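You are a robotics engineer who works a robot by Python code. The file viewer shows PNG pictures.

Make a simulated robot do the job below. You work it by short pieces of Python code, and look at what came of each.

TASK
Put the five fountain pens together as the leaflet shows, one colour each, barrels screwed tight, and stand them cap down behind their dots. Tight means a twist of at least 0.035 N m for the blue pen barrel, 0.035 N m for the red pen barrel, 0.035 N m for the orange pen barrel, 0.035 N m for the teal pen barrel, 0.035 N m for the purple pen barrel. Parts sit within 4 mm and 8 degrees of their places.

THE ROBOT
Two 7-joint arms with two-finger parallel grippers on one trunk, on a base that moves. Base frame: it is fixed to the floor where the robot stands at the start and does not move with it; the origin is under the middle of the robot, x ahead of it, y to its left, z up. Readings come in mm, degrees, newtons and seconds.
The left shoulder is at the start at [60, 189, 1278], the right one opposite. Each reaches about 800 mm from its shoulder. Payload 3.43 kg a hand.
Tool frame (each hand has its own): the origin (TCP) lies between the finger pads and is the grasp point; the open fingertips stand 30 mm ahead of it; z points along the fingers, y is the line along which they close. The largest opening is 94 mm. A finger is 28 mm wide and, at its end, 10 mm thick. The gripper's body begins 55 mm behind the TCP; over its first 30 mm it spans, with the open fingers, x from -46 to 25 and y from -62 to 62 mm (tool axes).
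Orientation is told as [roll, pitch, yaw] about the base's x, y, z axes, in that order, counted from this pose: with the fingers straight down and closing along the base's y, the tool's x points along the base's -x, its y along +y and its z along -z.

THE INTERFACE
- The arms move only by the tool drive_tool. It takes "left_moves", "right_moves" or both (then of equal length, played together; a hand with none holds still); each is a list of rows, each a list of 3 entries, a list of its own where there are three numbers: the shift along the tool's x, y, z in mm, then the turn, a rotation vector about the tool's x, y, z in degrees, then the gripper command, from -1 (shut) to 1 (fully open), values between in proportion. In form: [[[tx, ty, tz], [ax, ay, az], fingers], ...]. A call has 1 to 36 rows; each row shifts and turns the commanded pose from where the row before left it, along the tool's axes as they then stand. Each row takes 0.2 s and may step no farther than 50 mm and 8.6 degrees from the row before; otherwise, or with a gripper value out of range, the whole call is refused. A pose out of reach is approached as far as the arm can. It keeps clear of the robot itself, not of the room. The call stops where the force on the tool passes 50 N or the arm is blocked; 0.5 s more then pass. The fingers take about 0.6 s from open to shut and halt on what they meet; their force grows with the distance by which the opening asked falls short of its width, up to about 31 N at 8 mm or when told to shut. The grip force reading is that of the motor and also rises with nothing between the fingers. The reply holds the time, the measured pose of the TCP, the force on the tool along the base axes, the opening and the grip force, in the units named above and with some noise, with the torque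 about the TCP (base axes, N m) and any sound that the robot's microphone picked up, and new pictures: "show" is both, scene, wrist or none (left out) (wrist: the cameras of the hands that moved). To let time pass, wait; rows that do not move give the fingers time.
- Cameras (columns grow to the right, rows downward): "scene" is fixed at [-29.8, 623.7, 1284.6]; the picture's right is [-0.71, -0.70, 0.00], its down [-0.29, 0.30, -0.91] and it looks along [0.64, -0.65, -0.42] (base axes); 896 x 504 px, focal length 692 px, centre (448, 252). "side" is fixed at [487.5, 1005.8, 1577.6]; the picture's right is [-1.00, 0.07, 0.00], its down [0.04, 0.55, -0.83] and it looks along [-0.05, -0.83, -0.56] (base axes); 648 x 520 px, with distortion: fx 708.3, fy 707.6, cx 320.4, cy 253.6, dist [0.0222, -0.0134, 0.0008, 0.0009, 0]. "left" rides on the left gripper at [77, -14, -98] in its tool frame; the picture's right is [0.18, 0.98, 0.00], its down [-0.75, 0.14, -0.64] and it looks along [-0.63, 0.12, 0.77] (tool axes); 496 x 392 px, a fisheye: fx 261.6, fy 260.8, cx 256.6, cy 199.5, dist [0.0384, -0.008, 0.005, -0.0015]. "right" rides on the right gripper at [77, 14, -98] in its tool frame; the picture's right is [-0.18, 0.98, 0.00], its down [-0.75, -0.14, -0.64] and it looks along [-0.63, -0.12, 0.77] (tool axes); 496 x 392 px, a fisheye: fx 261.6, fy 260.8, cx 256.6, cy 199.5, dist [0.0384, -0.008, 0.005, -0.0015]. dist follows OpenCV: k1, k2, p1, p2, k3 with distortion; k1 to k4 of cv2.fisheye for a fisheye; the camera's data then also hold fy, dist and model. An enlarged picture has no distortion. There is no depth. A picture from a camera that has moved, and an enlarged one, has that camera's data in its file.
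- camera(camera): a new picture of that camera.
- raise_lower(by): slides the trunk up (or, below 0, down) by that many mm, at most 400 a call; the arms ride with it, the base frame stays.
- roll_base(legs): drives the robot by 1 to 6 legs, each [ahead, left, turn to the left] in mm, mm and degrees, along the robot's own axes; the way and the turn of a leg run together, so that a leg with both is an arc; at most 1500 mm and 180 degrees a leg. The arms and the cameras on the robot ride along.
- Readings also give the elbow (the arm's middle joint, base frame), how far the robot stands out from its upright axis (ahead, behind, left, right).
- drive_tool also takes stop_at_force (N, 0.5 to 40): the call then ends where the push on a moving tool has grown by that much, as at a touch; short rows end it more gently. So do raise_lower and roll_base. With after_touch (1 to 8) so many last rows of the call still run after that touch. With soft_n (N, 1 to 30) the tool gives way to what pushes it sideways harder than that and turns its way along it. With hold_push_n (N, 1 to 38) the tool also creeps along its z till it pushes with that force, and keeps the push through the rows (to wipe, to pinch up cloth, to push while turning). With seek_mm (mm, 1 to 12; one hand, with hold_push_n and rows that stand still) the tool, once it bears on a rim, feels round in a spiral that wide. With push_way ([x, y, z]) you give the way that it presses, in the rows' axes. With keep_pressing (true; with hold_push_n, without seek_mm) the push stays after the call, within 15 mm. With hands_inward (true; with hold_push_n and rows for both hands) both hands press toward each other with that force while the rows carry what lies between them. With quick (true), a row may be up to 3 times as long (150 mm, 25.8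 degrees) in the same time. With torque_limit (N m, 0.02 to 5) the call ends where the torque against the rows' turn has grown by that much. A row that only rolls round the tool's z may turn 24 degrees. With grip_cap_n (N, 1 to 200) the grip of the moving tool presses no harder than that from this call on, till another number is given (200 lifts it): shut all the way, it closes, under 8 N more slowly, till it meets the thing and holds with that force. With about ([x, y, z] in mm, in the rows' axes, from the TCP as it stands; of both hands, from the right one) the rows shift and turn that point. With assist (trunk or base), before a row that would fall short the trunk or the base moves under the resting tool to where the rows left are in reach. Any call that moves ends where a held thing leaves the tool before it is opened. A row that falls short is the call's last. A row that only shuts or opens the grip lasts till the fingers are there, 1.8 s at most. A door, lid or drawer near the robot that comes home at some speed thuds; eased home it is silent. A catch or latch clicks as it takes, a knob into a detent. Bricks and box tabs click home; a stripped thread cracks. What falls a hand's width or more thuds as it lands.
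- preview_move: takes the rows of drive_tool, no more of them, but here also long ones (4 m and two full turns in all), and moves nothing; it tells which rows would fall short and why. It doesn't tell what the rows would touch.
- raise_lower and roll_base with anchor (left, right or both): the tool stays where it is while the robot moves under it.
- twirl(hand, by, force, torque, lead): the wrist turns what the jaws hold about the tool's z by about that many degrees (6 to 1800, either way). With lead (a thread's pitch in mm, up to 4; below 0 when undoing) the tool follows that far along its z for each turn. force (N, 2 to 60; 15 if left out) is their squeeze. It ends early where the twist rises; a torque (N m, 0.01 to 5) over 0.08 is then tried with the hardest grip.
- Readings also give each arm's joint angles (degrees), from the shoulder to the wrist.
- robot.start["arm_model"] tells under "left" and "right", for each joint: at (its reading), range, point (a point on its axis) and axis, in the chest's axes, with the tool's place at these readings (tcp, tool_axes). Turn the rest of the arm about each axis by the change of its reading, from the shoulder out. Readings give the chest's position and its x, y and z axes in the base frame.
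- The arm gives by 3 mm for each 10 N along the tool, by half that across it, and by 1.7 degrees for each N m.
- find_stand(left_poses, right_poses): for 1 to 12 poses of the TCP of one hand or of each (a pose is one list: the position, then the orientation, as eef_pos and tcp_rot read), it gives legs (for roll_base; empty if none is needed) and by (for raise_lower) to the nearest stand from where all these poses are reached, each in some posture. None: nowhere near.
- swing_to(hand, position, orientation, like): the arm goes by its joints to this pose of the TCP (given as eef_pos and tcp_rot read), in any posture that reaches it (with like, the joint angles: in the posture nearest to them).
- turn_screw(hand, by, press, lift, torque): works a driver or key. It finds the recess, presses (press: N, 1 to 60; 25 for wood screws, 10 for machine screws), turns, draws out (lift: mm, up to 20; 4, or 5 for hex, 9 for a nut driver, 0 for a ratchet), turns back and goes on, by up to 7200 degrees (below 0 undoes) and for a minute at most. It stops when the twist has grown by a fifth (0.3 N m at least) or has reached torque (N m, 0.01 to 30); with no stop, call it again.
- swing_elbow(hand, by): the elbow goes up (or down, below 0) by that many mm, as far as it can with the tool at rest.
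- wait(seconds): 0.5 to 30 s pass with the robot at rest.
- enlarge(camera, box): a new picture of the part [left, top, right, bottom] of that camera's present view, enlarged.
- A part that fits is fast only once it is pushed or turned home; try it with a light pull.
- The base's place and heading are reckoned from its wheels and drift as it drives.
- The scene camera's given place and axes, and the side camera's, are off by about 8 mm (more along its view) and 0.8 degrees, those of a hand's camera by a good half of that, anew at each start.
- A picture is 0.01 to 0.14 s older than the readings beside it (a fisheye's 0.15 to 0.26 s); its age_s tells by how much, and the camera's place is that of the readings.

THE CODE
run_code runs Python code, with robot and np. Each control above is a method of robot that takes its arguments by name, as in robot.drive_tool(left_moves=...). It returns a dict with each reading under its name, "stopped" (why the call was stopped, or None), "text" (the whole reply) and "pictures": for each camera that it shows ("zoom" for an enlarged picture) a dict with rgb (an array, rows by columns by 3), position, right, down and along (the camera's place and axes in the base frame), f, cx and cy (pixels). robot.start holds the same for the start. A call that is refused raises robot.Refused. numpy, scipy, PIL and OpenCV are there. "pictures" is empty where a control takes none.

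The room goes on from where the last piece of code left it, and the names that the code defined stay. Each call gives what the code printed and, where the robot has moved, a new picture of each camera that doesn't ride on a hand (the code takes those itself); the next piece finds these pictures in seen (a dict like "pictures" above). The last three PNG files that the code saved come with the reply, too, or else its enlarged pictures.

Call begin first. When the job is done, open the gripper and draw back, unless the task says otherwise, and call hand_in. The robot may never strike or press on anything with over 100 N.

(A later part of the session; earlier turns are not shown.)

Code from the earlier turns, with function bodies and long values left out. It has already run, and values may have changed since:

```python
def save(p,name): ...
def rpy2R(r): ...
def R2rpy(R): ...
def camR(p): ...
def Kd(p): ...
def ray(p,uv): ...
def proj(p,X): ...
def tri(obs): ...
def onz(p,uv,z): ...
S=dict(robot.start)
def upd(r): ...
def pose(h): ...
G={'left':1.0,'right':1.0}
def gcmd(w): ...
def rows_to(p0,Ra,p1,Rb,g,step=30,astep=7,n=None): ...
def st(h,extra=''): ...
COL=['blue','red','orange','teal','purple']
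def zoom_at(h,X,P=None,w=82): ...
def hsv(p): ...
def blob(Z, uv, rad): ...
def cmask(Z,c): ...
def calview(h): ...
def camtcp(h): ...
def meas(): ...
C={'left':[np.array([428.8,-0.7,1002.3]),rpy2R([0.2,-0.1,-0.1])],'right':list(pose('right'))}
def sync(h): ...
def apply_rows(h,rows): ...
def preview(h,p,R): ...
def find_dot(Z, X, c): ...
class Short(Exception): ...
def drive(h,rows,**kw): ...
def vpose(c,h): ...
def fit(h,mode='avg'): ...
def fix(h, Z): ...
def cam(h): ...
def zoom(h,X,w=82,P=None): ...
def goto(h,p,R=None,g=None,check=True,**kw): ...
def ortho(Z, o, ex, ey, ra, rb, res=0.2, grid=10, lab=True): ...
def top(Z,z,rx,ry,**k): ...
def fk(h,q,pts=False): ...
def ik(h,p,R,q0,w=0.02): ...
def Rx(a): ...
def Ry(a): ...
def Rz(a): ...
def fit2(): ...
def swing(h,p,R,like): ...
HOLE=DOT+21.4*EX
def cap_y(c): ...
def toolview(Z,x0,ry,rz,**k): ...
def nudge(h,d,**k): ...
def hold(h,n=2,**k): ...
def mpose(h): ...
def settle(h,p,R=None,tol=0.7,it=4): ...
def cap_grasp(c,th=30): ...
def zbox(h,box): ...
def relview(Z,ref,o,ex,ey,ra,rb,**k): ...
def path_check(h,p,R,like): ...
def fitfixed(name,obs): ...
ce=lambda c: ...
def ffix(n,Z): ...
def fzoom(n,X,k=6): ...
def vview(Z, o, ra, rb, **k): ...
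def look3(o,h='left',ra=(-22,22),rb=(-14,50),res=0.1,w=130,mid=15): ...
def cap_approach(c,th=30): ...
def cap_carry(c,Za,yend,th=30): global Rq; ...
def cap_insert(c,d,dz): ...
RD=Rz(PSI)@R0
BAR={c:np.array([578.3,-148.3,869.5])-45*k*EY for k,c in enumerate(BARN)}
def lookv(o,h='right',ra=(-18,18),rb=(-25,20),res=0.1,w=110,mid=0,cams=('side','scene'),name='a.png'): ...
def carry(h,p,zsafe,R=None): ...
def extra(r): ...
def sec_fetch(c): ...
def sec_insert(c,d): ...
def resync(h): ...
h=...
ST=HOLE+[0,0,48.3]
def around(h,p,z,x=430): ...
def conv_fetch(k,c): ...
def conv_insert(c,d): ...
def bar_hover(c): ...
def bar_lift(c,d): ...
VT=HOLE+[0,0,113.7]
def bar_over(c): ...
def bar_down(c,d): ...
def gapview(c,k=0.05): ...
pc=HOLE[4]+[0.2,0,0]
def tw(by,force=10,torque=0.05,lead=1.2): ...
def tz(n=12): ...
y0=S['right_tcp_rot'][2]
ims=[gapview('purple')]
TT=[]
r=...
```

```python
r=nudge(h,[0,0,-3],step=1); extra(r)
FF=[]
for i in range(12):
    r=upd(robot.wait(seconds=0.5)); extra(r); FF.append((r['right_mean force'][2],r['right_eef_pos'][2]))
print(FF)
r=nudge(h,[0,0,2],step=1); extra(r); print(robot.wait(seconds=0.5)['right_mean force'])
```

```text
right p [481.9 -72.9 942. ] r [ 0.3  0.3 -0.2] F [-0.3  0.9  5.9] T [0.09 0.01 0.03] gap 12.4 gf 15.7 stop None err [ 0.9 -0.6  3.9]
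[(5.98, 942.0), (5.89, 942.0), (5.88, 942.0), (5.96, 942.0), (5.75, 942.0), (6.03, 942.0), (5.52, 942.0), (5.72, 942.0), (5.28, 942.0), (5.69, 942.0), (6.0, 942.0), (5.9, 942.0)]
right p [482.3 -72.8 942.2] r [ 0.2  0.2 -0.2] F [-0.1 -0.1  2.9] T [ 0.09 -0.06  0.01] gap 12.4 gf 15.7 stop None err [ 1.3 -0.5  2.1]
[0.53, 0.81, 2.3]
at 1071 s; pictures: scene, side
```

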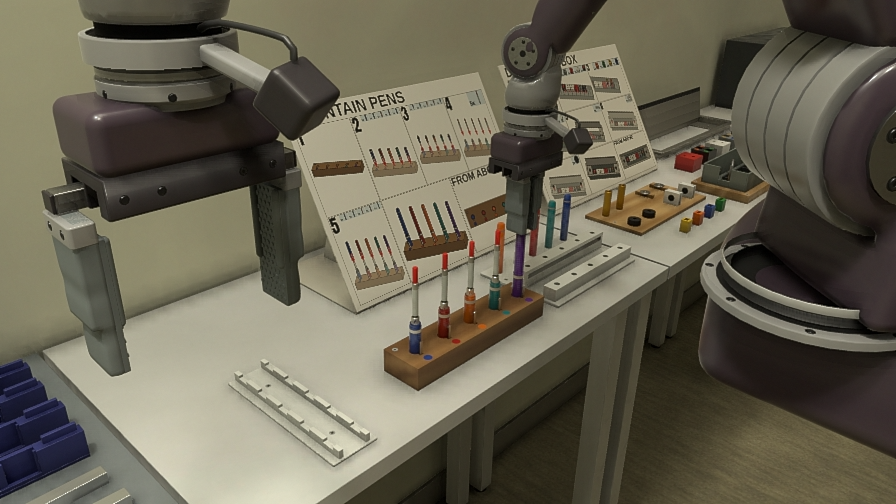

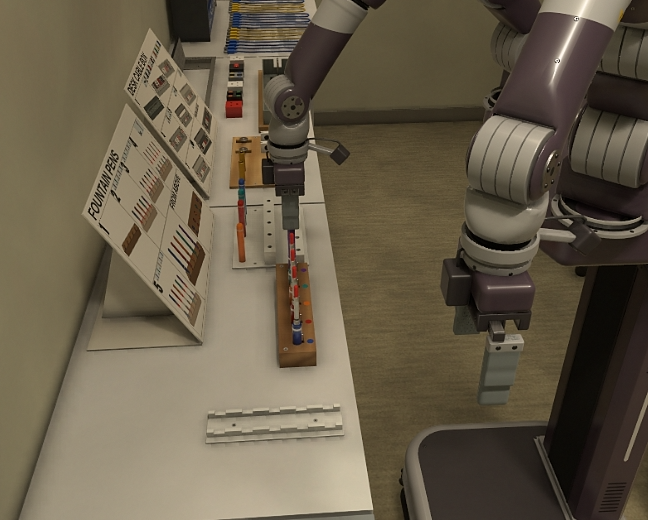

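```python
nudge(h,[0,0,1],q=True)
G[h]=gcmd(23); extra(hold(h,1)); extra(hold(h,2))
r=drive(h,[[[0,0,0],[0,0,-3],G[h]]]*30,torque_limit=0.02); print('control',r['stopped'],S['right_tcp_rot'][2]); resync(h)
R90=Rz(90)@RD
goto(h,C[h][0],R90,q=True); settle(h,pc,R90,tol=0.6,it=3)
G[h]=-1; extra(hold(h,1,grip_cap_n=15)); extra(hold(h,3)); st(h)
def trial(rate,lim,deg):
    y0=S['right_tcp_rot'][2]; n=int(min(36,max(2,round(deg/abs(rate*0.2)))))
    r=drive(h,[[[0,0,0],[0,0,rate*0.2],-1]]*n,torque_limit=lim)
    if 'heard' in r['text']: extra(r)
    d=(y0-S['right_tcp_rot'][2]+180)%360-180
    print('rate',rate,'lim',lim,'turned %.1f of %.0f'%(d,n*rate*.2),'STOP' if r['stopped'] else '-',S['right_ft_torque'][2],S['right_contact_force'])
    r2=upd(robot.wait(seconds=1.5)); extra(r2); return bool(r['stopped'])
trial(10,0.06,20)
for rate,lim in [(5,0.02),(10,0.02),(10,0.03),(15,0.03),(15,0.045),(20,0.045)]: trial(rate,lim,24)
```

```text
control None 89.9
settled [481.66 -71.19 940.1 ] err [ 0.17 -0.4   0.9 ] [ 0.   -0.03 -0.21]
right p [482.1 -71.6 940.2] r [ 0.2  0.1 90.5] F [-0.1  0.1 -0.6] T [ 0.03 -0.01  0.01] gap 12.7 gf 13.3 stop None 
rate 10 lim 0.06 turned 20.0 of 20 - 0.04 [-0.4, -1.2, 0.4]
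rate 5 lim 0.02 turned 23.8 of 24 - -0.01 [0.2, -0.9, 2.5]
rate 10 lim 0.02 turned 7.6 of 24 STOP 0.01 [0.0, 0.1, 0.6]
rate 10 lim 0.03 turned 4.8 of 24 STOP 0.04 [0.1, -0.9, 1.0]
rate 15 lim 0.03 turned 4.0 of 24 STOP 0.01 [0.5, -0.6, 0.6]
rate 15 lim 0.045 turned 4.8 of 24 STOP 0.03 [-0.3, -0.1, -0.9]
rate 20 lim 0.045 turned 5.3 of 24 STOP 0.0 [0.5, 0.2, -0.6]
at 1109 s; pictures: scene, side
```

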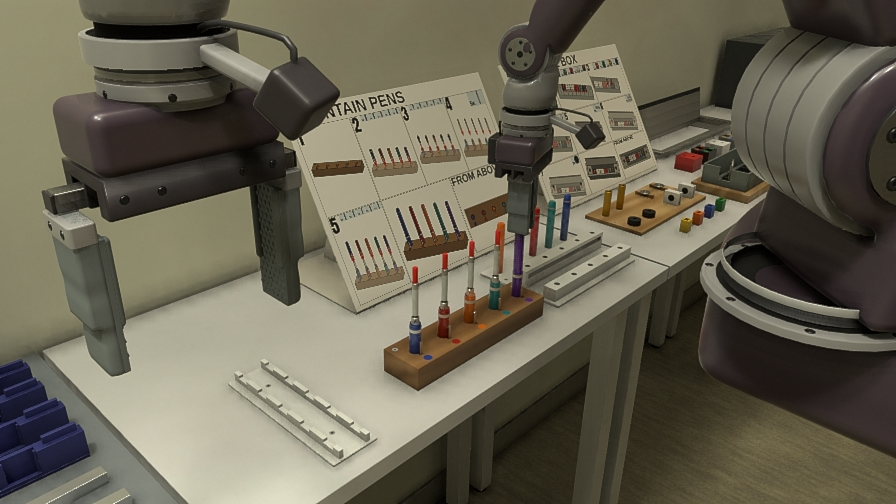

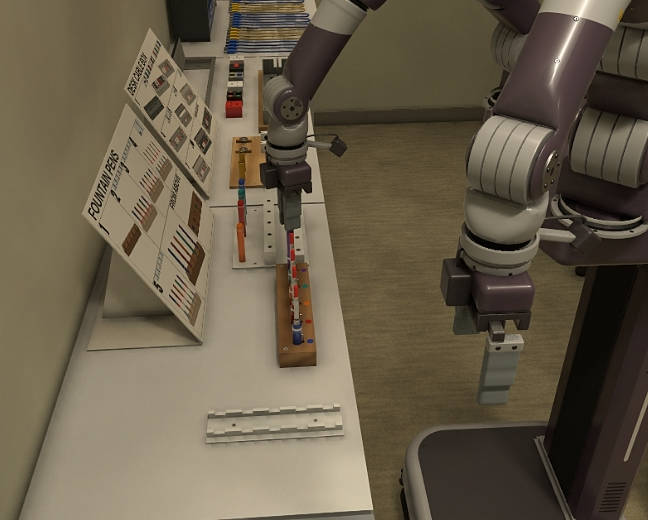

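```python
ims=[gapview('purple')]; print(S['right_tcp_rot'])
trial(-5,0.02,30); trial(-5,0.02,30); ims.append(gapview('purple'))
trial(-10,0.02,30); trial(-10,0.035,30); ims.append(gapview('purple'))
print(S['right_tcp_rot'])
save(np.hstack(ims),'a.png')
```

```text
[-0.3, 0.5, 20.2]
rate -5 lim 0.02 turned -19.3 of -30 STOP -0.01 [0.0, -0.4, -1.4]
rate -5 lim 0.02 turned -25.5 of -30 STOP -0.02 [-0.1, -0.2, -0.5]
rate -10 lim 0.02 turned -2.6 of -30 STOP -0.02 [1.0, 0.7, -0.1]
rate -10 lim 0.035 turned -29.9 of -30 - -0.02 [0.5, -0.7, -0.2]
[0.5, 0.0, 97.5]
at 1136 s; pictures: scene, side, a.png
```

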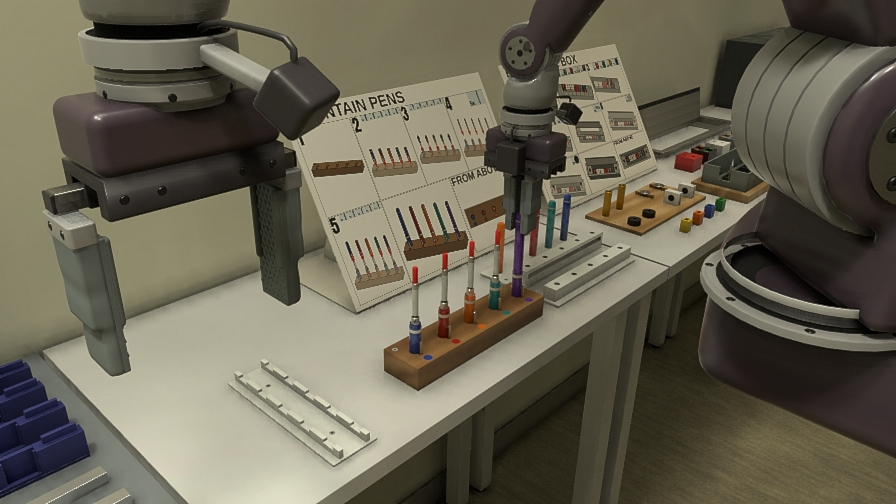

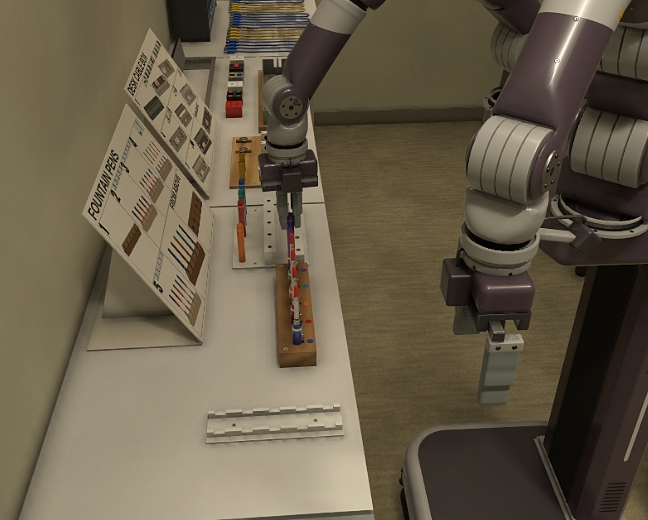

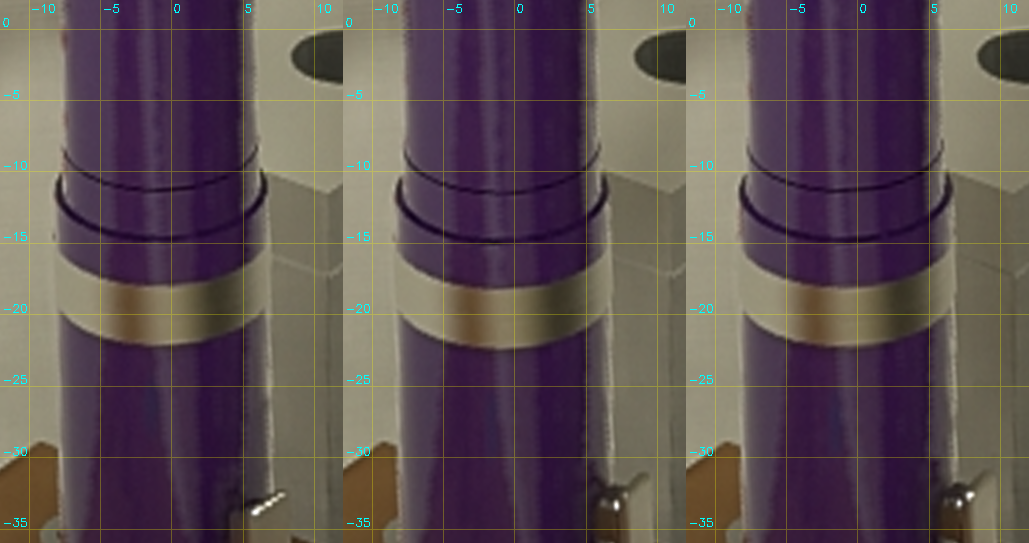

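```python
trial(15,0.08,45)
print('tight check',trial(20,0.055,24))
r=drive(h,[[[0,0,0],[0,0,-1],-1]]*6); extra(r); st(h)
G[h]=gcmd(26); extra(hold(h,1)); extra(hold(h,2)); resync(h)
goto(h,C[h][0],RD,q=True); nudge(h,[0,0,45],step=10,q=True); hold(h)
def clipview(c):
    i=COL.index(c); o=HOLE[i]
    Z=zoom('right',o+[-8,0,10],w=82)
    a=top(Z,812,(o[0]-28,o[0]+12),(o[1]-14,o[1]+14),res=0.1,grid=5); return a
def penview(c,res=0.2):
    o=HOLE[COL.index(c)]; Z=fzoom('scene',o+[0,0,60],k=4.5); return vview(Z,o,(-14,14),(-8,132),res=res,grid=10)[0]
save(clipview('purple'),'b.png'); save(penview('purple'),'a.png')
```

```text
rate 15 lim 0.08 turned 44.9 of 45 - 0.01 [-0.5, -0.1, -0.6]
rate 20 lim 0.055 turned 8.8 of 24 STOP 0.03 [-0.4, 1.2, 0.5]
tight check True
right p [481.2 -72.3 941.8] r [ 0.2  0.3 49.6] F [-0.1  1.2  0.3] T [ 0.06  0.05 -0.01] gap 12.3 gf 14.8 stop None
at 1151 s; pictures: scene, side, b.png, a.png
```

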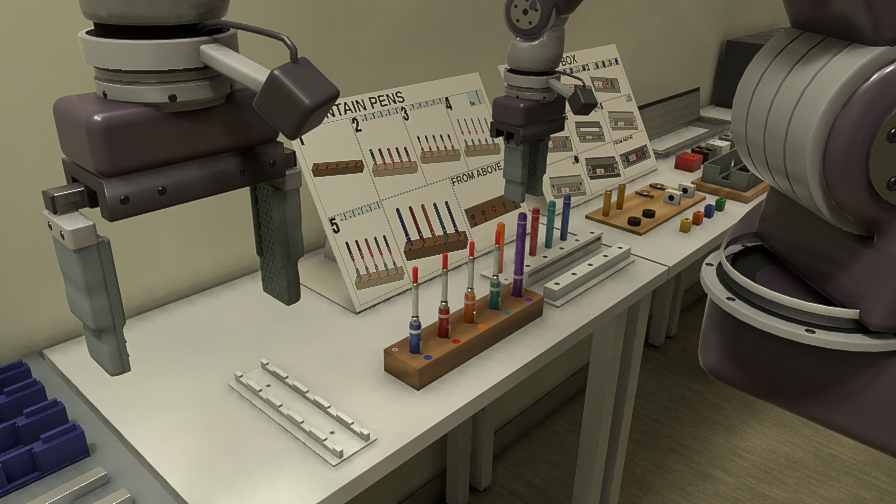

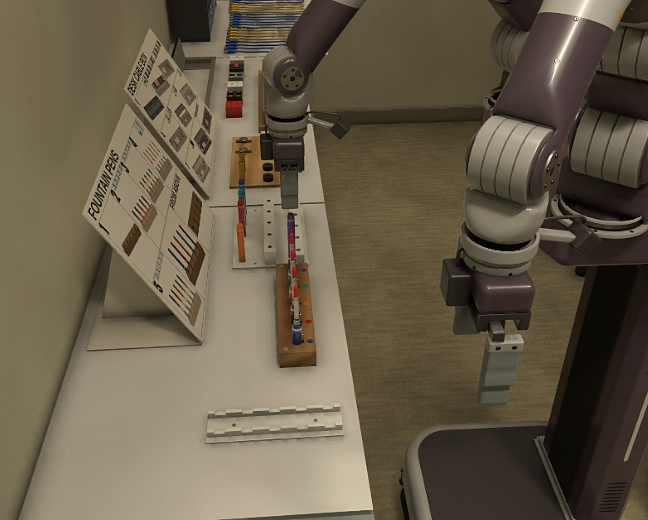

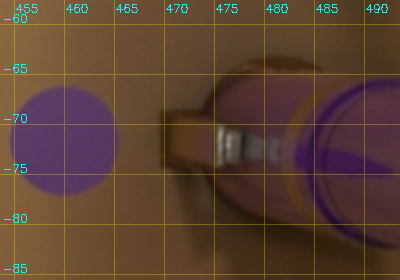

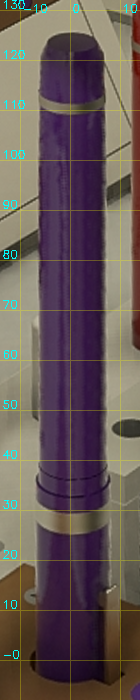

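```python
def bar_fetch(c):
    h='right'; o=BAR[c]; resync(h)
    G[h]=gcmd(28); carry(h,o+[0,0,36],985,RD); settle(h,o+[-0.2,0,36],RD,tol=0.6)
    Z=zoom(h,o,w=110); a=top(Z,869.5,(o[0]-15,o[0]+15),(o[1]-15,o[1]+15),res=0.15,grid=5); print('TCP at pick',Z['tp'],o)
    bar_lift(c,(0,0)); bar_over(c); save(a,'b.png')
bar_fetch('teal')
```

```text
settled [ 579.9  -283.03  905.4 ] err [ 0.02 -0.26  0.1 ] [-0.1  -0.06  0.28]
TCP at pick [ 579.9  -282.98  905.39] [ 580.13 -283.29  869.5 ]
right p [ 579.2 -282.9  874.2] r [-0.2  0.2  0.4] F [ 0.2  0.1 -1. ] T [-0.02 -0.02 -0.01] gap 12.9 gf 12.5 stop None 
right p [ 579.5 -283.7  964.6] r [-0.2  0.2  0.4] F [0.6 0.6 0.1] T [ 0.   -0.02  0.01] gap 12.9 gf 13.2 stop None err [-0.12 -2.12 -0.19]
[ 578.98 -282.19  965.46]
settled [ 480.54  -20.99 1027.17] err [ 0.62 -0.6  -0.44] [-0.1   0.04 -0.15]
[-21.6, 33.0, 18.0, 82.9, 0.2, 46.0, 20.5]
right p [ 481.2  -22.  1019.7] r [ 0.  -0.1  0.9] F [ 0.1  0.3 -0.2] T [ 0.05 -0.01 -0.01] gap 12.9 gf 12.7 stop None err [-0.73 -0.89 -0.37]
 side right=[-1.    0.01] scene right=[-0.78 -0.63] right right=[-0.18 -0.98] TCP-o [-0.7 -0.1 94.3]
at 1180 s; pictures: scene, side, a.png, b.png
```

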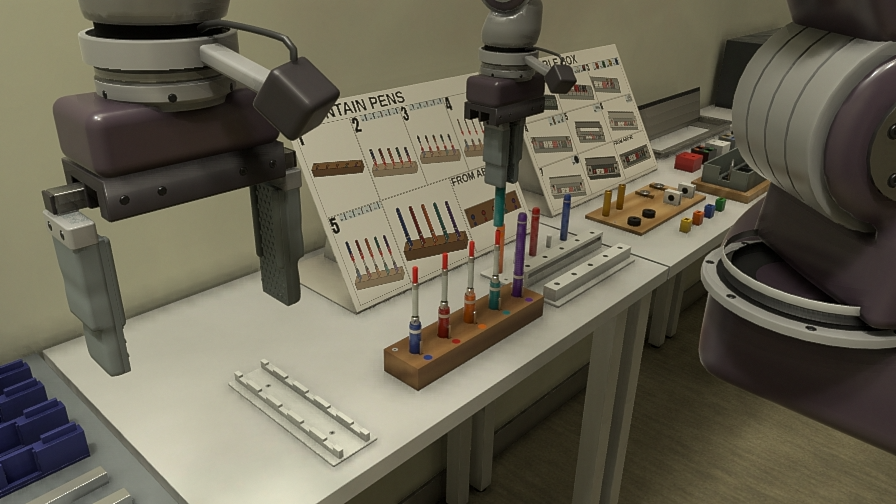

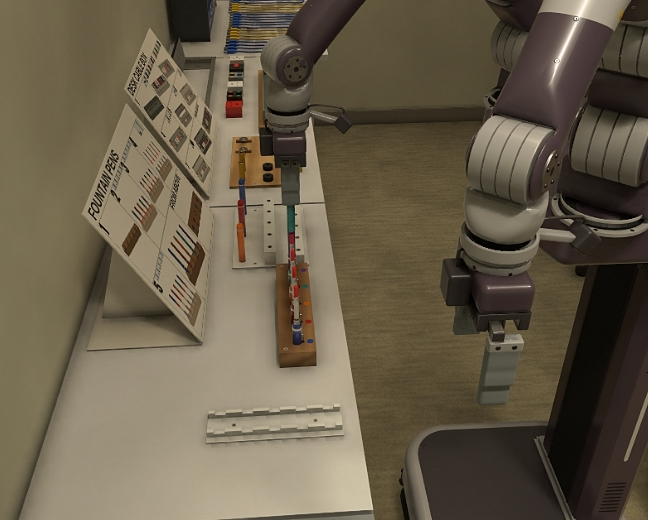

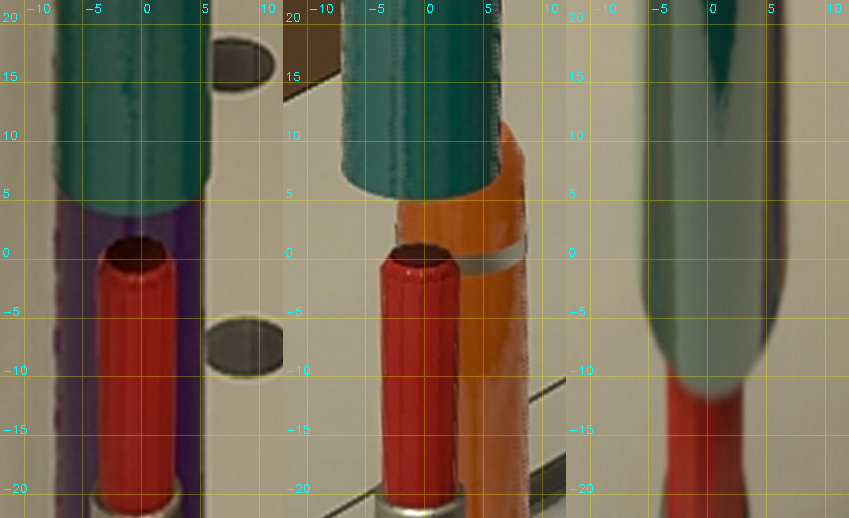

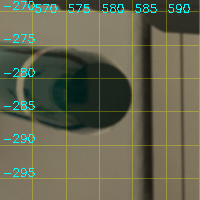

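```python
bar_down('teal',(-0.2,0.4))
```

```text
right p [483.3 -20.7 991.4] r [0.  0.  0.9] F [1.  0.1 0.6] T [ 0.01 -0.03 -0.02] gap 12.9 gf 12.8 stop stopped in row 11 (right hand): the force on the tool changed by as much as was asked; the commanded pose now lies on the row's line, as far along as the tool got err [0. 0. 0.]
  >> ["stopped in row 11 (right hand): the force on the tool changed by as much as was asked; the commanded pose now lies on the row's line, as far along as the tool got"]
 side right=[-1.    0.01] scene right=[-0.78 -0.63] right right=[-0.2  -0.98] TCP-o [  1.26   1.25 131.96]
at 1184 s; pictures: scene, side, a.png
```

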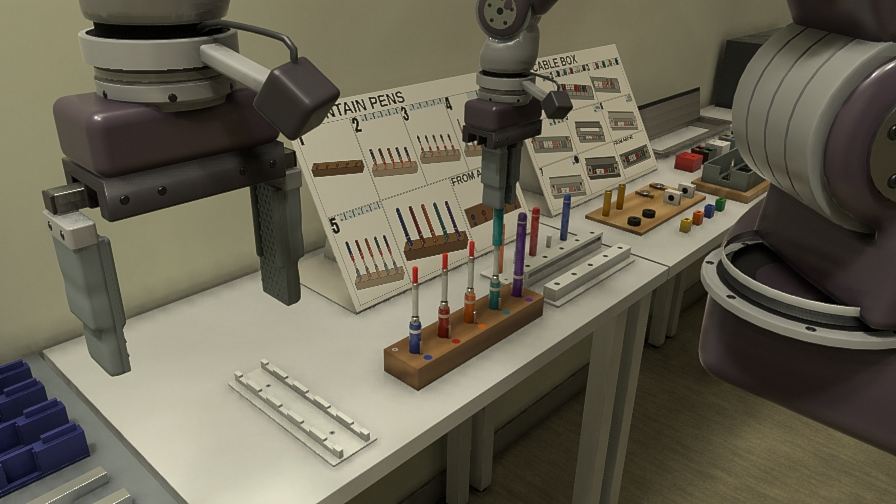

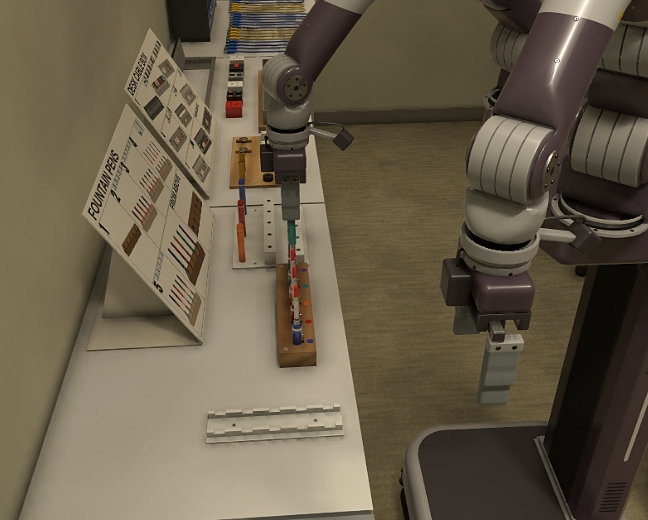

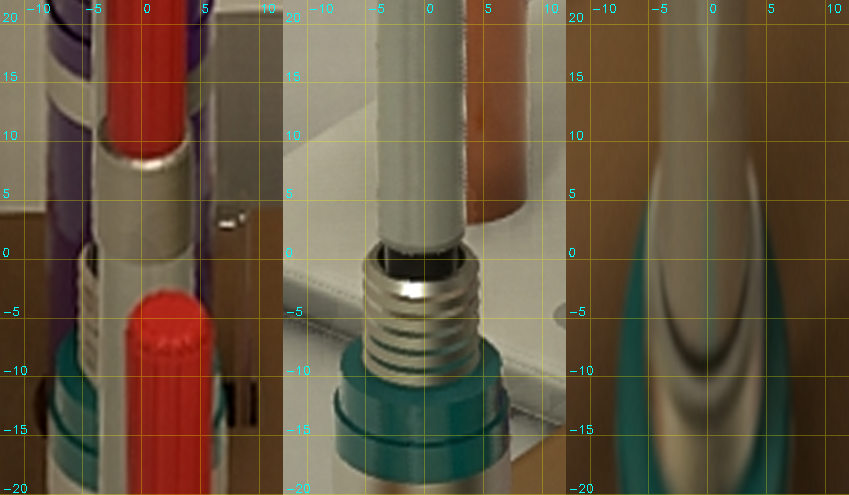

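```python
Z=lookv(ST[3]+[0,0,43],ra=(-12,12),rb=(-20,15),mid=0,w=100,res=0.085)
```

```text
side right=[-1.    0.01] scene right=[-0.78 -0.63] right right=[-0.2  -0.98] TCP-o [ 1.26  1.25 88.96]
at 1184 s; pictures: a.png
```

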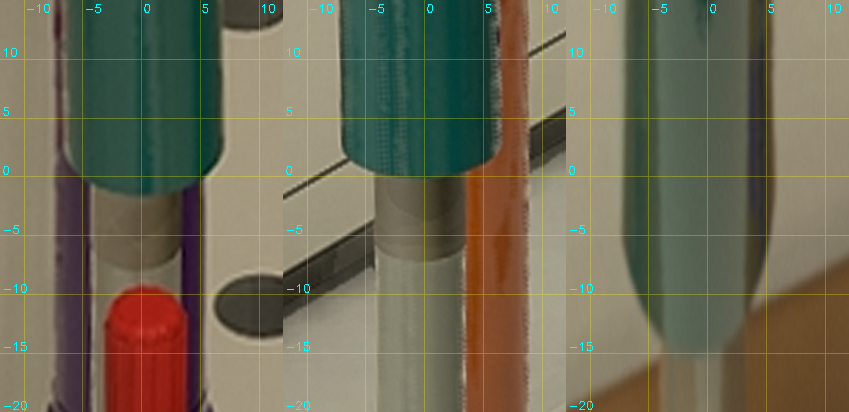

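```python
Z=lookv(ST[3]+[0,0,43],ra=(-17,17),rb=(-10,75),mid=30,w=130,res=0.11)
```

```text
side right=[-1.    0.01] scene right=[-0.78 -0.63] right right=[-0.2  -0.98] TCP-o [ 1.26  1.25 88.96]
at 1184 s; pictures: a.png
```

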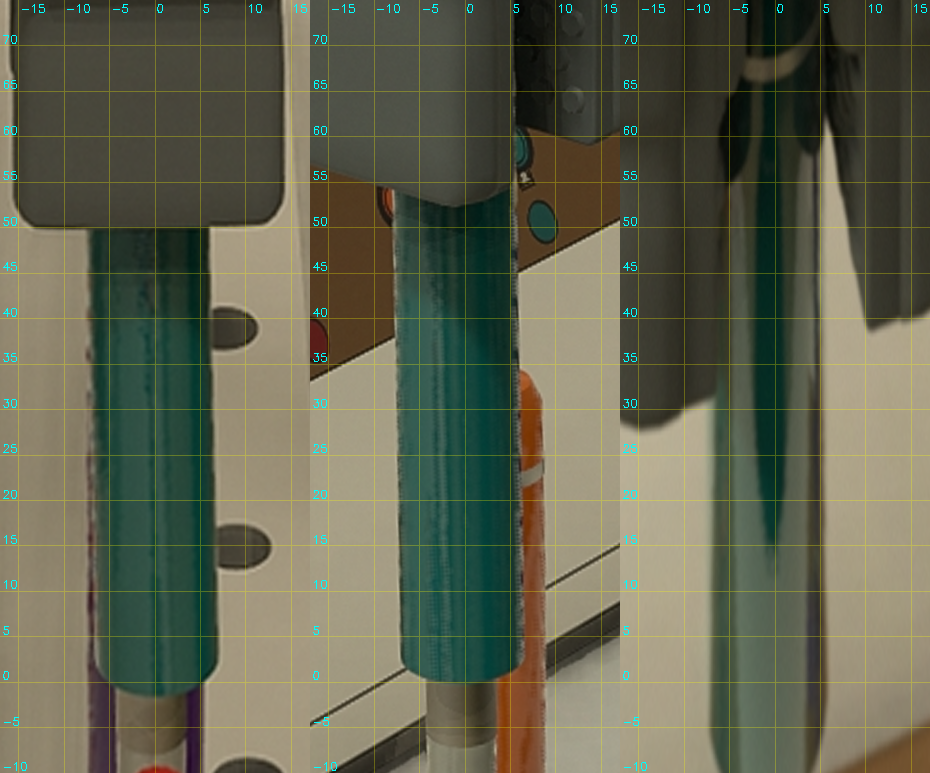

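```python
nudge(h,[0,0,2],q=True); bar_down('teal',(0.3,-0.9))
```

```text
right p [482.3 -22.3 952.5] r [0.  0.  0.9] F [-0.6 -0.5 -1. ] T [ 0.02 -0.02 -0.01] gap 12.9 gf 12.5 stop None err [-1.3  -0.7  -0.15]
 side right=[-1.    0.01] scene right=[-0.78 -0.63] right right=[-0.18 -0.98] TCP-o [ 0.93 -0.11 93.19]
at 1189 s; pictures: scene, side, a.png
```

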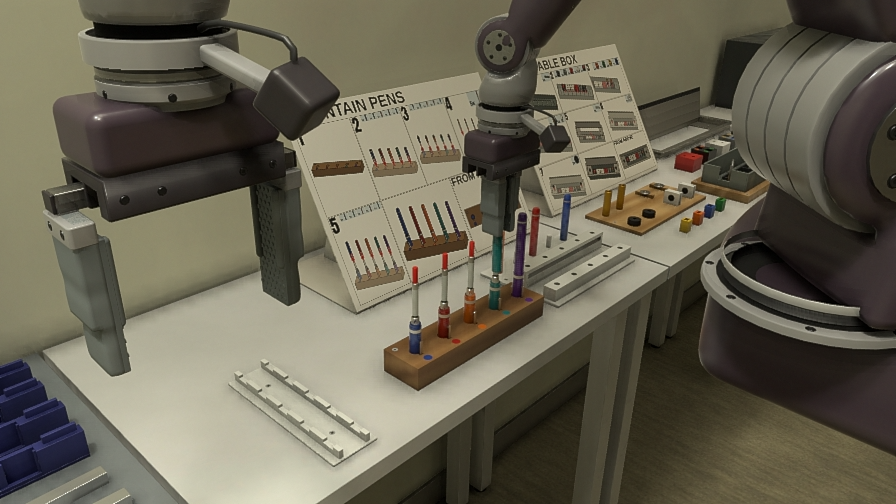

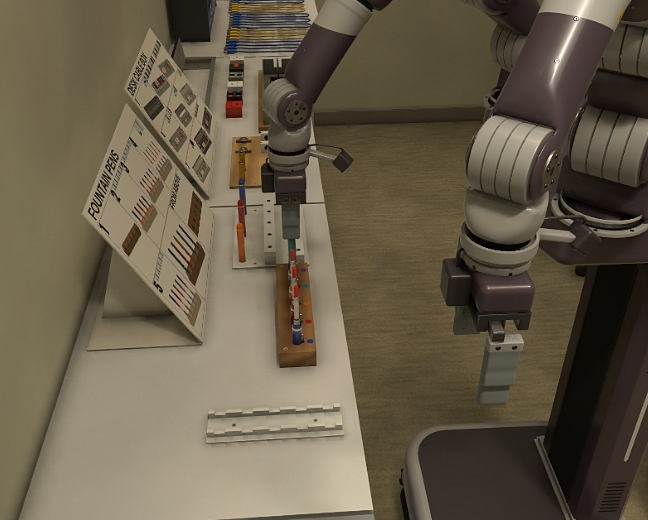

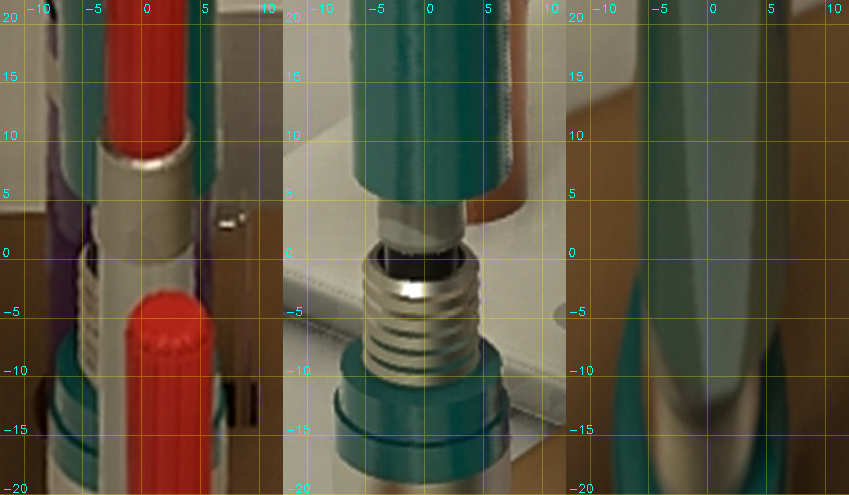

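```python
def bar_seat(c,d):
    h='right'; o=ST[COL.index(c)]
    nudge(h,[d[0],d[1],0],q=True); hold(h,1)
    r=nudge(h,[0,0,-18],step=1,stop_at_force=3,q=True); hold(h,3); st(h)
    z=mpose(h)[0][2]
    lookv(o,ra=(-12,12),rb=(-20,12),mid=0,w=100,res=0.1,name='b.png')
    return z
def bar_screw(c):
    h='right'; i=COL.index(c); ims=[gapview(c)]
    r=drive(h,[[[0,0,0],[0,0,0],-1]]*2+[[[0,0,0],[0,0,8],-1]]*10,hold_push_n=2,torque_limit=0.05); extra(r); st(h)
    ims.append(gapview(c))
    if r['stopped']: save(np.hstack(ims),'a.png'); return False
    G[h]=gcmd(23); extra(hold(h,1)); extra(hold(h,2)); resync(h)
    goto(h,C[h][0],RD,q=True); pc=HOLE[i]+[0.2,0,0]; pc[2]=943.5; settle(h,pc,RD,tol=0.5)
    r=tw(1200,lead=1.5); ims.append(gapview(c)); save(np.hstack(ims),'a.png'); return bool(r['stopped'])
z=bar_seat('teal',(0.2,0.8)); print(z)
if z<946: bar_screw('teal')
```

```text
right p [483.2 -20.8 942.2] r [0.  0.  0.9] F [-0.3 -0.4  0.8] T [ 0.01 -0.02  0.02] gap 12.9 gf 13.2 stop None 
 side right=[-1.    0.01] scene right=[-0.78 -0.63] right right=[-0.19 -0.98] TCP-o [ 2.02  0.71 81.88]
942.2031372367408
right p [482.5 -21.1 940.6] r [  0.   -0.1 -79.5] F [ 0.4 -0.1  2.6] T [-0.11  0.11 -0.01] gap 12.9 gf 12.6 stop None 
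settled [481.27 -21.97 943.64] err [-0.11  0.38 -0.14] [-0.15 -0.13  0.1 ]
  >> ['fingers rolled: 1016.0', 'strokes: 8', 'stopped: the twist at the wrist rose to the torque asked for']
right p [481.4 -22.5 942.2] r [  0.1  -0.4 -78.9] F [ 0.7  0.5 -0.8] T [0.03 0.01 0.  ] gap 21.6 gf 0.0 stop the twist at the wrist rose to the torque asked for 101.1
at 1265 s; pictures: scene, side, b.png, a.png
```

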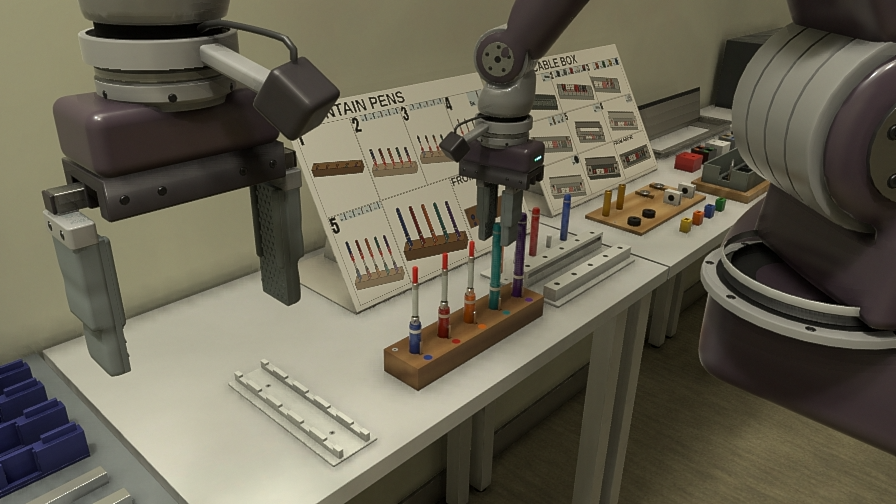

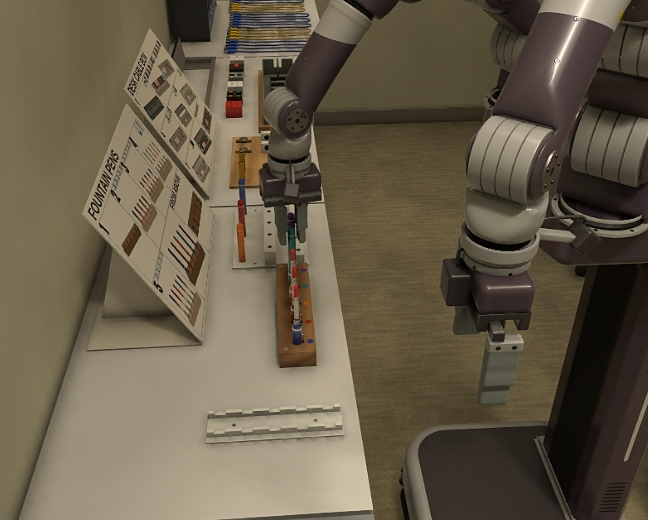

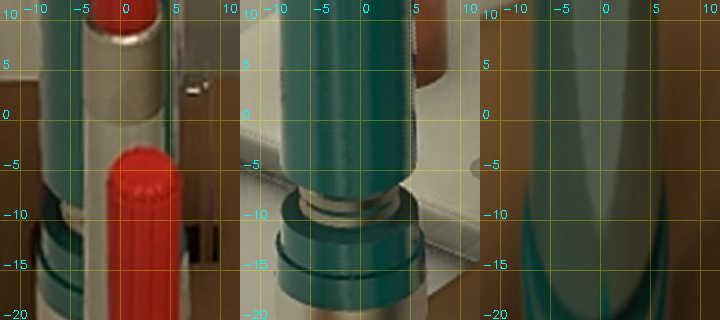

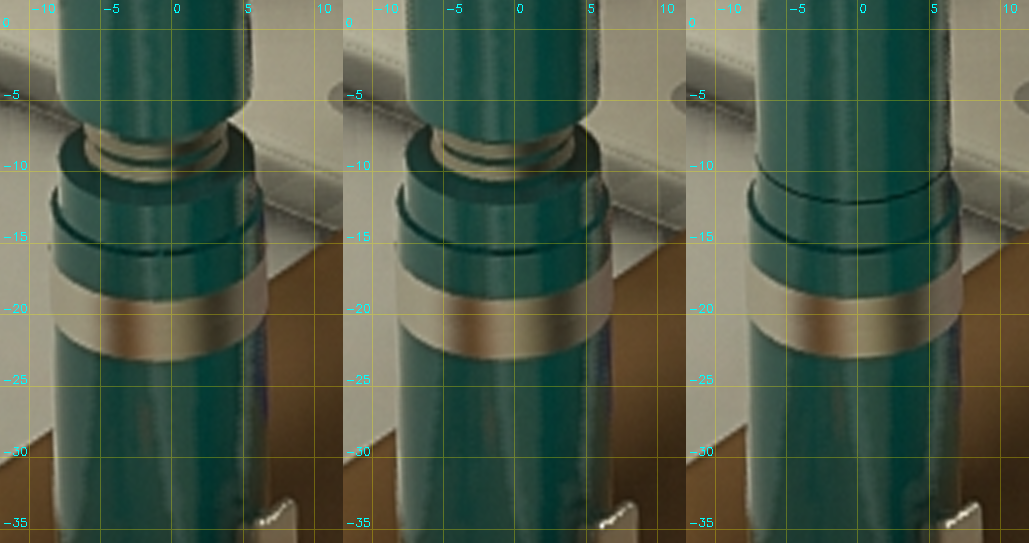

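```python
def bar_finish(c):
    h='right'; i=COL.index(c); pc=HOLE[i]+[0.1,0,0]; pc[2]=941.5
    G[h]=gcmd(23); resync(h); goto(h,C[h][0],RD,q=True); settle(h,pc,RD,tol=0.6,it=3)
    G[h]=-1; extra(hold(h,1,grip_cap_n=15)); extra(hold(h,3)); st(h)
    trial(15,0.08,33)
    ok=trial(20,0.055,24); print('tight check',ok)
    r=drive(h,[[[0,0,0],[0,0,-1],-1]]*6); extra(r)
    G[h]=gcmd(26); extra(hold(h,1)); extra(hold(h,2)); resync(h)
    goto(h,C[h][0],RD,q=True); nudge(h,[0,0,45],step=10,q=True); hold(h)
    a=clipview(c); b=penview(c,0.3); im=np.zeros((max(a.shape[0],b.shape[0]),a.shape[1]+b.shape[1],3),np.uint8)
    im[:a.shape[0],:a.shape[1]]=a; im[:b.shape[0],a.shape[1]:]=b; save(im,'c.png'); return ok
if bar_finish('teal'): bar_fetch('orange')
```

```text
settled [481.69 -20.69 941.18] err [-0.64 -0.9   0.32] [-0.09 -0.54  0.28]
right p [482.6 -22.  940.3] r [-0.2  0.   1. ] F [ 0.1  0.  -0.4] T [ 0.01  0.   -0.01] gap 12.4 gf 14.2 stop None 
rate 15 lim 0.08 turned 33.0 of 33 - 0.07 [-0.8, 0.1, 0.2]
rate 20 lim 0.055 turned 24.2 of 24 - 0.03 [-0.2, 0.8, 2.9]
tight check False
at 1287 s; pictures: scene, side, c.png
```

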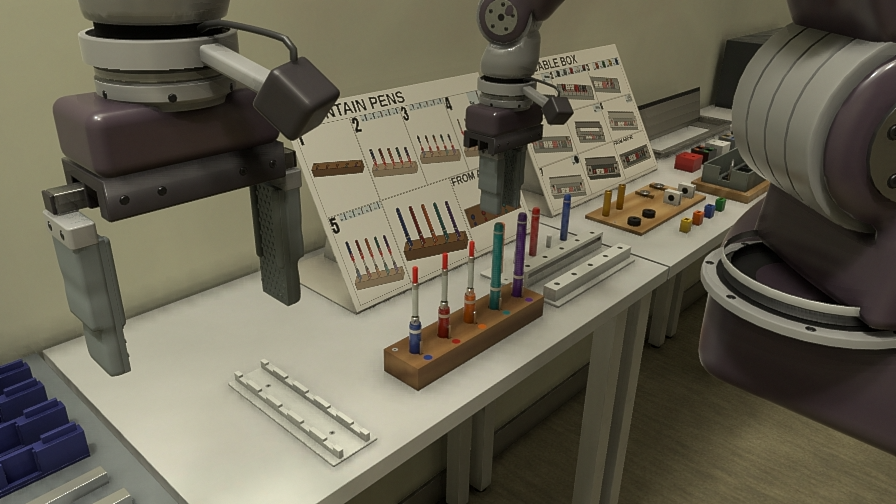

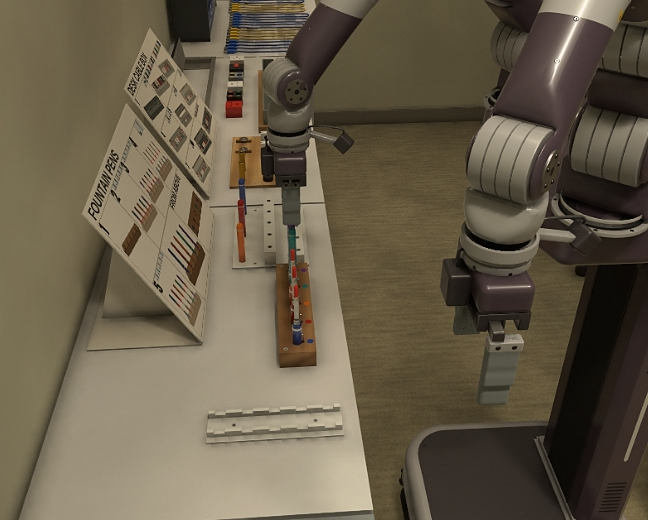

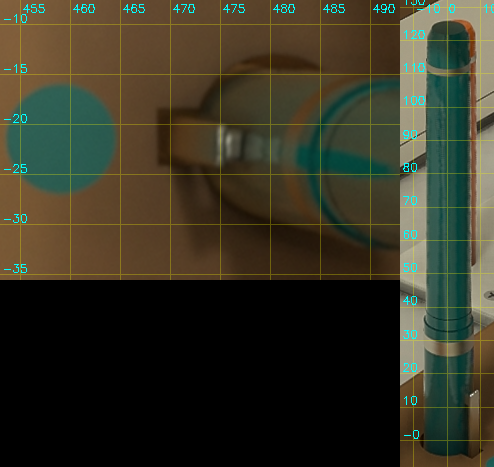

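```python
def regrip(c,f=15):
    h='right'; pc=HOLE[COL.index(c)]+[0.1,0,0]; pc[2]=941.5
    G[h]=gcmd(26); goto(h,[pc[0],pc[1],C[h][0][2]],RD,q=True)
    if C[h][0][2]>960:
        settle(h,pc+[0,0,35],RD,tol=0.8,it=2); r=nudge(h,[0,0,-35],step=4,stop_at_force=4,q=True); assert not r['stopped']
    settle(h,pc,RD,tol=0.6,it=3)
    G[h]=-1; extra(hold(h,1,grip_cap_n=f)); extra(hold(h,3)); st(h)
regrip('teal')
trial(15,0.045,33); trial(20,0.045,24); trial(25,0.055,30)
```

```text
settled [480.49 -22.04 978.38] err [ 0.57  0.44 -1.88] [-0.11  0.06  0.07]
settled [481.01 -21.58 941.96] err [ 0.05 -0.01 -0.46] [-0.06  0.03  0.07]
right p [481.6 -21.9 942.5] r [-0.1  0.1  0.7] F [0.3 0.7 0.3] T [ 0.03 -0.03  0.  ] gap 12.9 gf 14.4 stop None 
rate 15 lim 0.045 turned 9.0 of 33 STOP 0.02 [0.4, 0.0, 0.5]
rate 20 lim 0.045 turned 7.4 of 24 STOP 0.03 [0.3, 0.4, 0.8]
rate 25 lim 0.055 turned 29.7 of 30 - 0.02 [0.3, -1.2, 0.5]
at 1303 s; pictures: scene, side
```

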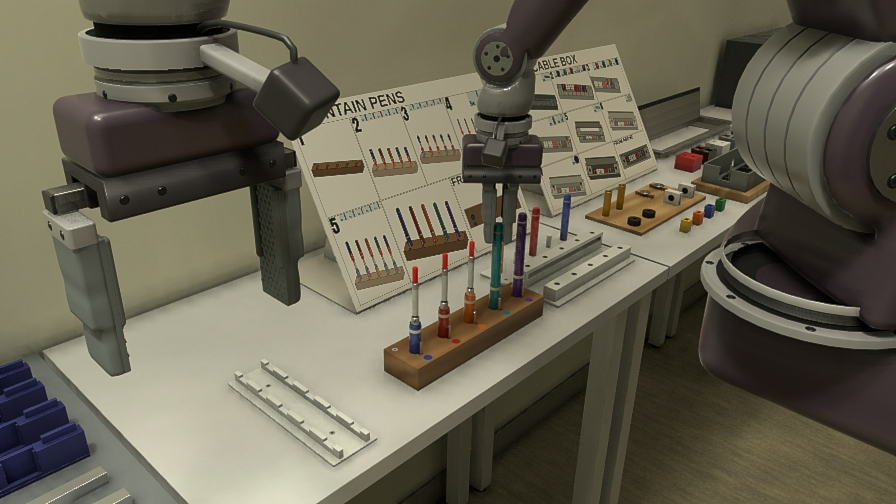

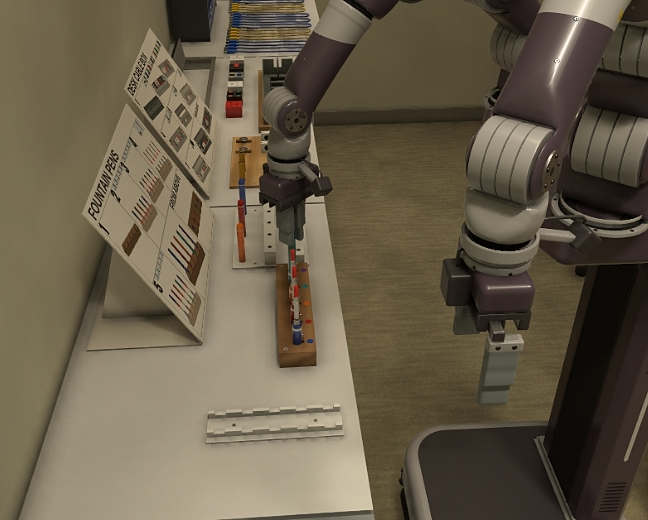

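```python
def letgo(c):
    h='right'
    r=drive(h,[[[0,0,0],[0,0,-1],-1]]*6); extra(r)
    G[h]=gcmd(26); extra(hold(h,1)); extra(hold(h,2)); resync(h)
    goto(h,C[h][0],RD,q=True); nudge(h,[0,0,45],step=10,q=True); hold(h)
    a=clipview(c); b=penview(c,0.3); im=np.zeros((max(a.shape[0],b.shape[0]),a.shape[1]+b.shape[1],3),np.uint8)
    im[:a.shape[0],:a.shape[1]]=a; im[:b.shape[0],a.shape[1]:]=b; save(im,'c.png')
def bar_finish(c):
    h='right'; resync(h); regrip(c)
    trial(15,0.08,33)
    ok=trial(20,0.045,24); print('tight check',ok)
    letgo(c); return ok
letgo('teal'); bar_fetch('orange')
```

```text
settled [ 577.64 -147.9   905.91] err [ 0.46 -0.4  -0.41] [ 0.02 -0.07  0.39]
TCP at pick [ 577.71 -147.71  904.34] [ 578.3 -148.3  869.5]
right p [ 577.6 -148.4  874.3] r [ 0.1 -0.1  0.9] F [ 0.1 -1.3  2.7] T [-0.02  0.01 -0.01] gap 13.0 gf 12.6 stop None 
right p [ 578.4 -147.8  964.1] r [ 0.1 -0.1  0.9] F [-0.3  0.4  0.1] T [-0.05  0.    0.  ] gap 13.0 gf 12.8 stop None err [ 0.78  0.14 -0.46]
[ 578.12 -147.38  964.07]
Traceback (most recent call last):
  File "code95", line 14, in <module>
    letgo('teal'); bar_fetch('orange')
                   ~~~~~~~~~^^^^^^^^^^
  File "code87", line 6, in bar_fetch
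    bar_lift(c,(0,0)); bar_over(c); save(a,'b.png')
                       ~~~~~~~~^^^
  File "code69", line 6, in bar_over
    goto(h,[535,o[1],1035],RD,q=True)
    ~~~~^^^^^^^^^^^^^^^^^^^^^^^^^^^^^
  File "code15", line 24, in goto
    if 'every row is in reach' not in t: raise Short('preview: '+t)
                                         ^^^^^^^^^^^^^^^^^^^^^^^^^^
Short: preview: right hand would fall short: row 6 (row 6: joint 6 at its end (1 is at the shoulder); short by 17.0 mm and 0.0 degrees; the last pose is in reach with the trunk moved by 50.0 mm; with assist the robot looks for a place from which the rows are in reach)
at 1329 s; pictures: scene, side, c.png
```

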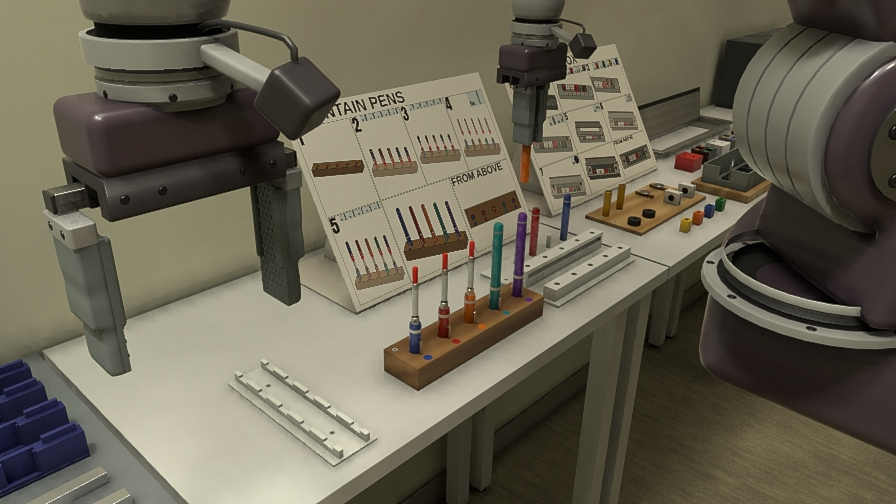

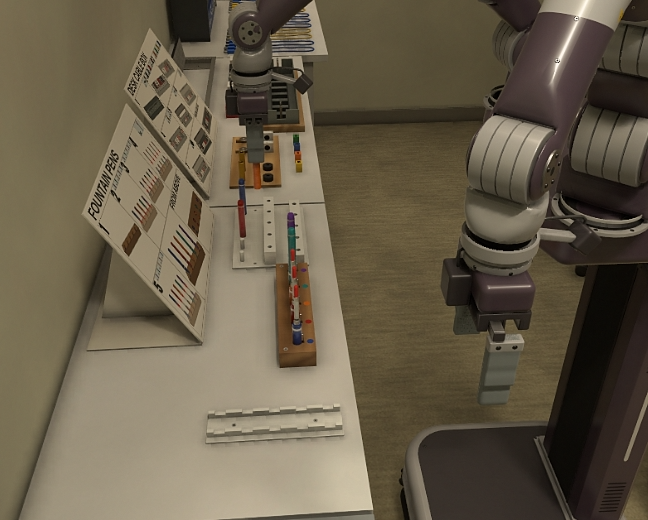

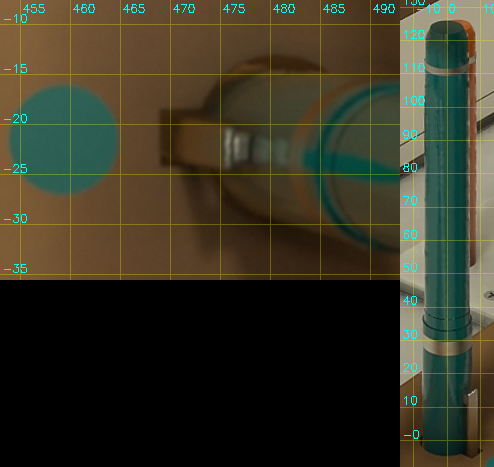

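```python
r=upd(robot.raise_lower(by=70)); extra(r); sync('left'); resync('right'); st(h)
def bar_over(c):
    h='right'; o=VT[COL.index(c)]; cp=C[h][0]
    if cp[2]<1040: goto(h,[540,cp[1],1000],RD,q=True)
    goto(h,[430,cp[1],1040],RD,q=True)
    goto(h,[430,o[1],1040],RD,q=True)
    goto(h,o+[0.2,0,110],RD,q=True); settle(h,o+[0.2,0,101],RD); print(S['right_joint angles'])
    nudge(h,[0,0,-6],step=2,stop_at_force=3); hold(h)
    lookv(o,ra=(-12,12),rb=(-22,22),mid=0,w=100,res=0.085)
bar_over('orange')
```

```text
right p [ 539.7 -147.8 1103.9] r [ 0.1 -0.1  0.9] F [-0.3 -0.2 -0.6] T [0.   0.   0.02] gap 13.0 gf 13.2 stop None 
settled [ 482.08   28.83 1027.67] err [-1.6  -0.43 -0.95] [0.32 0.27 0.33]
[-27.2, 40.8, 24.9, 72.1, 0.0, 42.2, 26.2]
right p [ 479.4   28.5 1020.5] r [-0.1  0.1  0.9] F [0.  0.1 0.2] T [-0.02  0.01  0.  ] gap 13.0 gf 13.0 stop None err [-0.98  0.1   0.81]
 side right=[-1.    0.01] scene right=[-0.75 -0.66] right right=[-0.18 -0.98] TCP-o [-1.05 -0.08 95.18]
at 1339 s; pictures: scene, side, a.png
```

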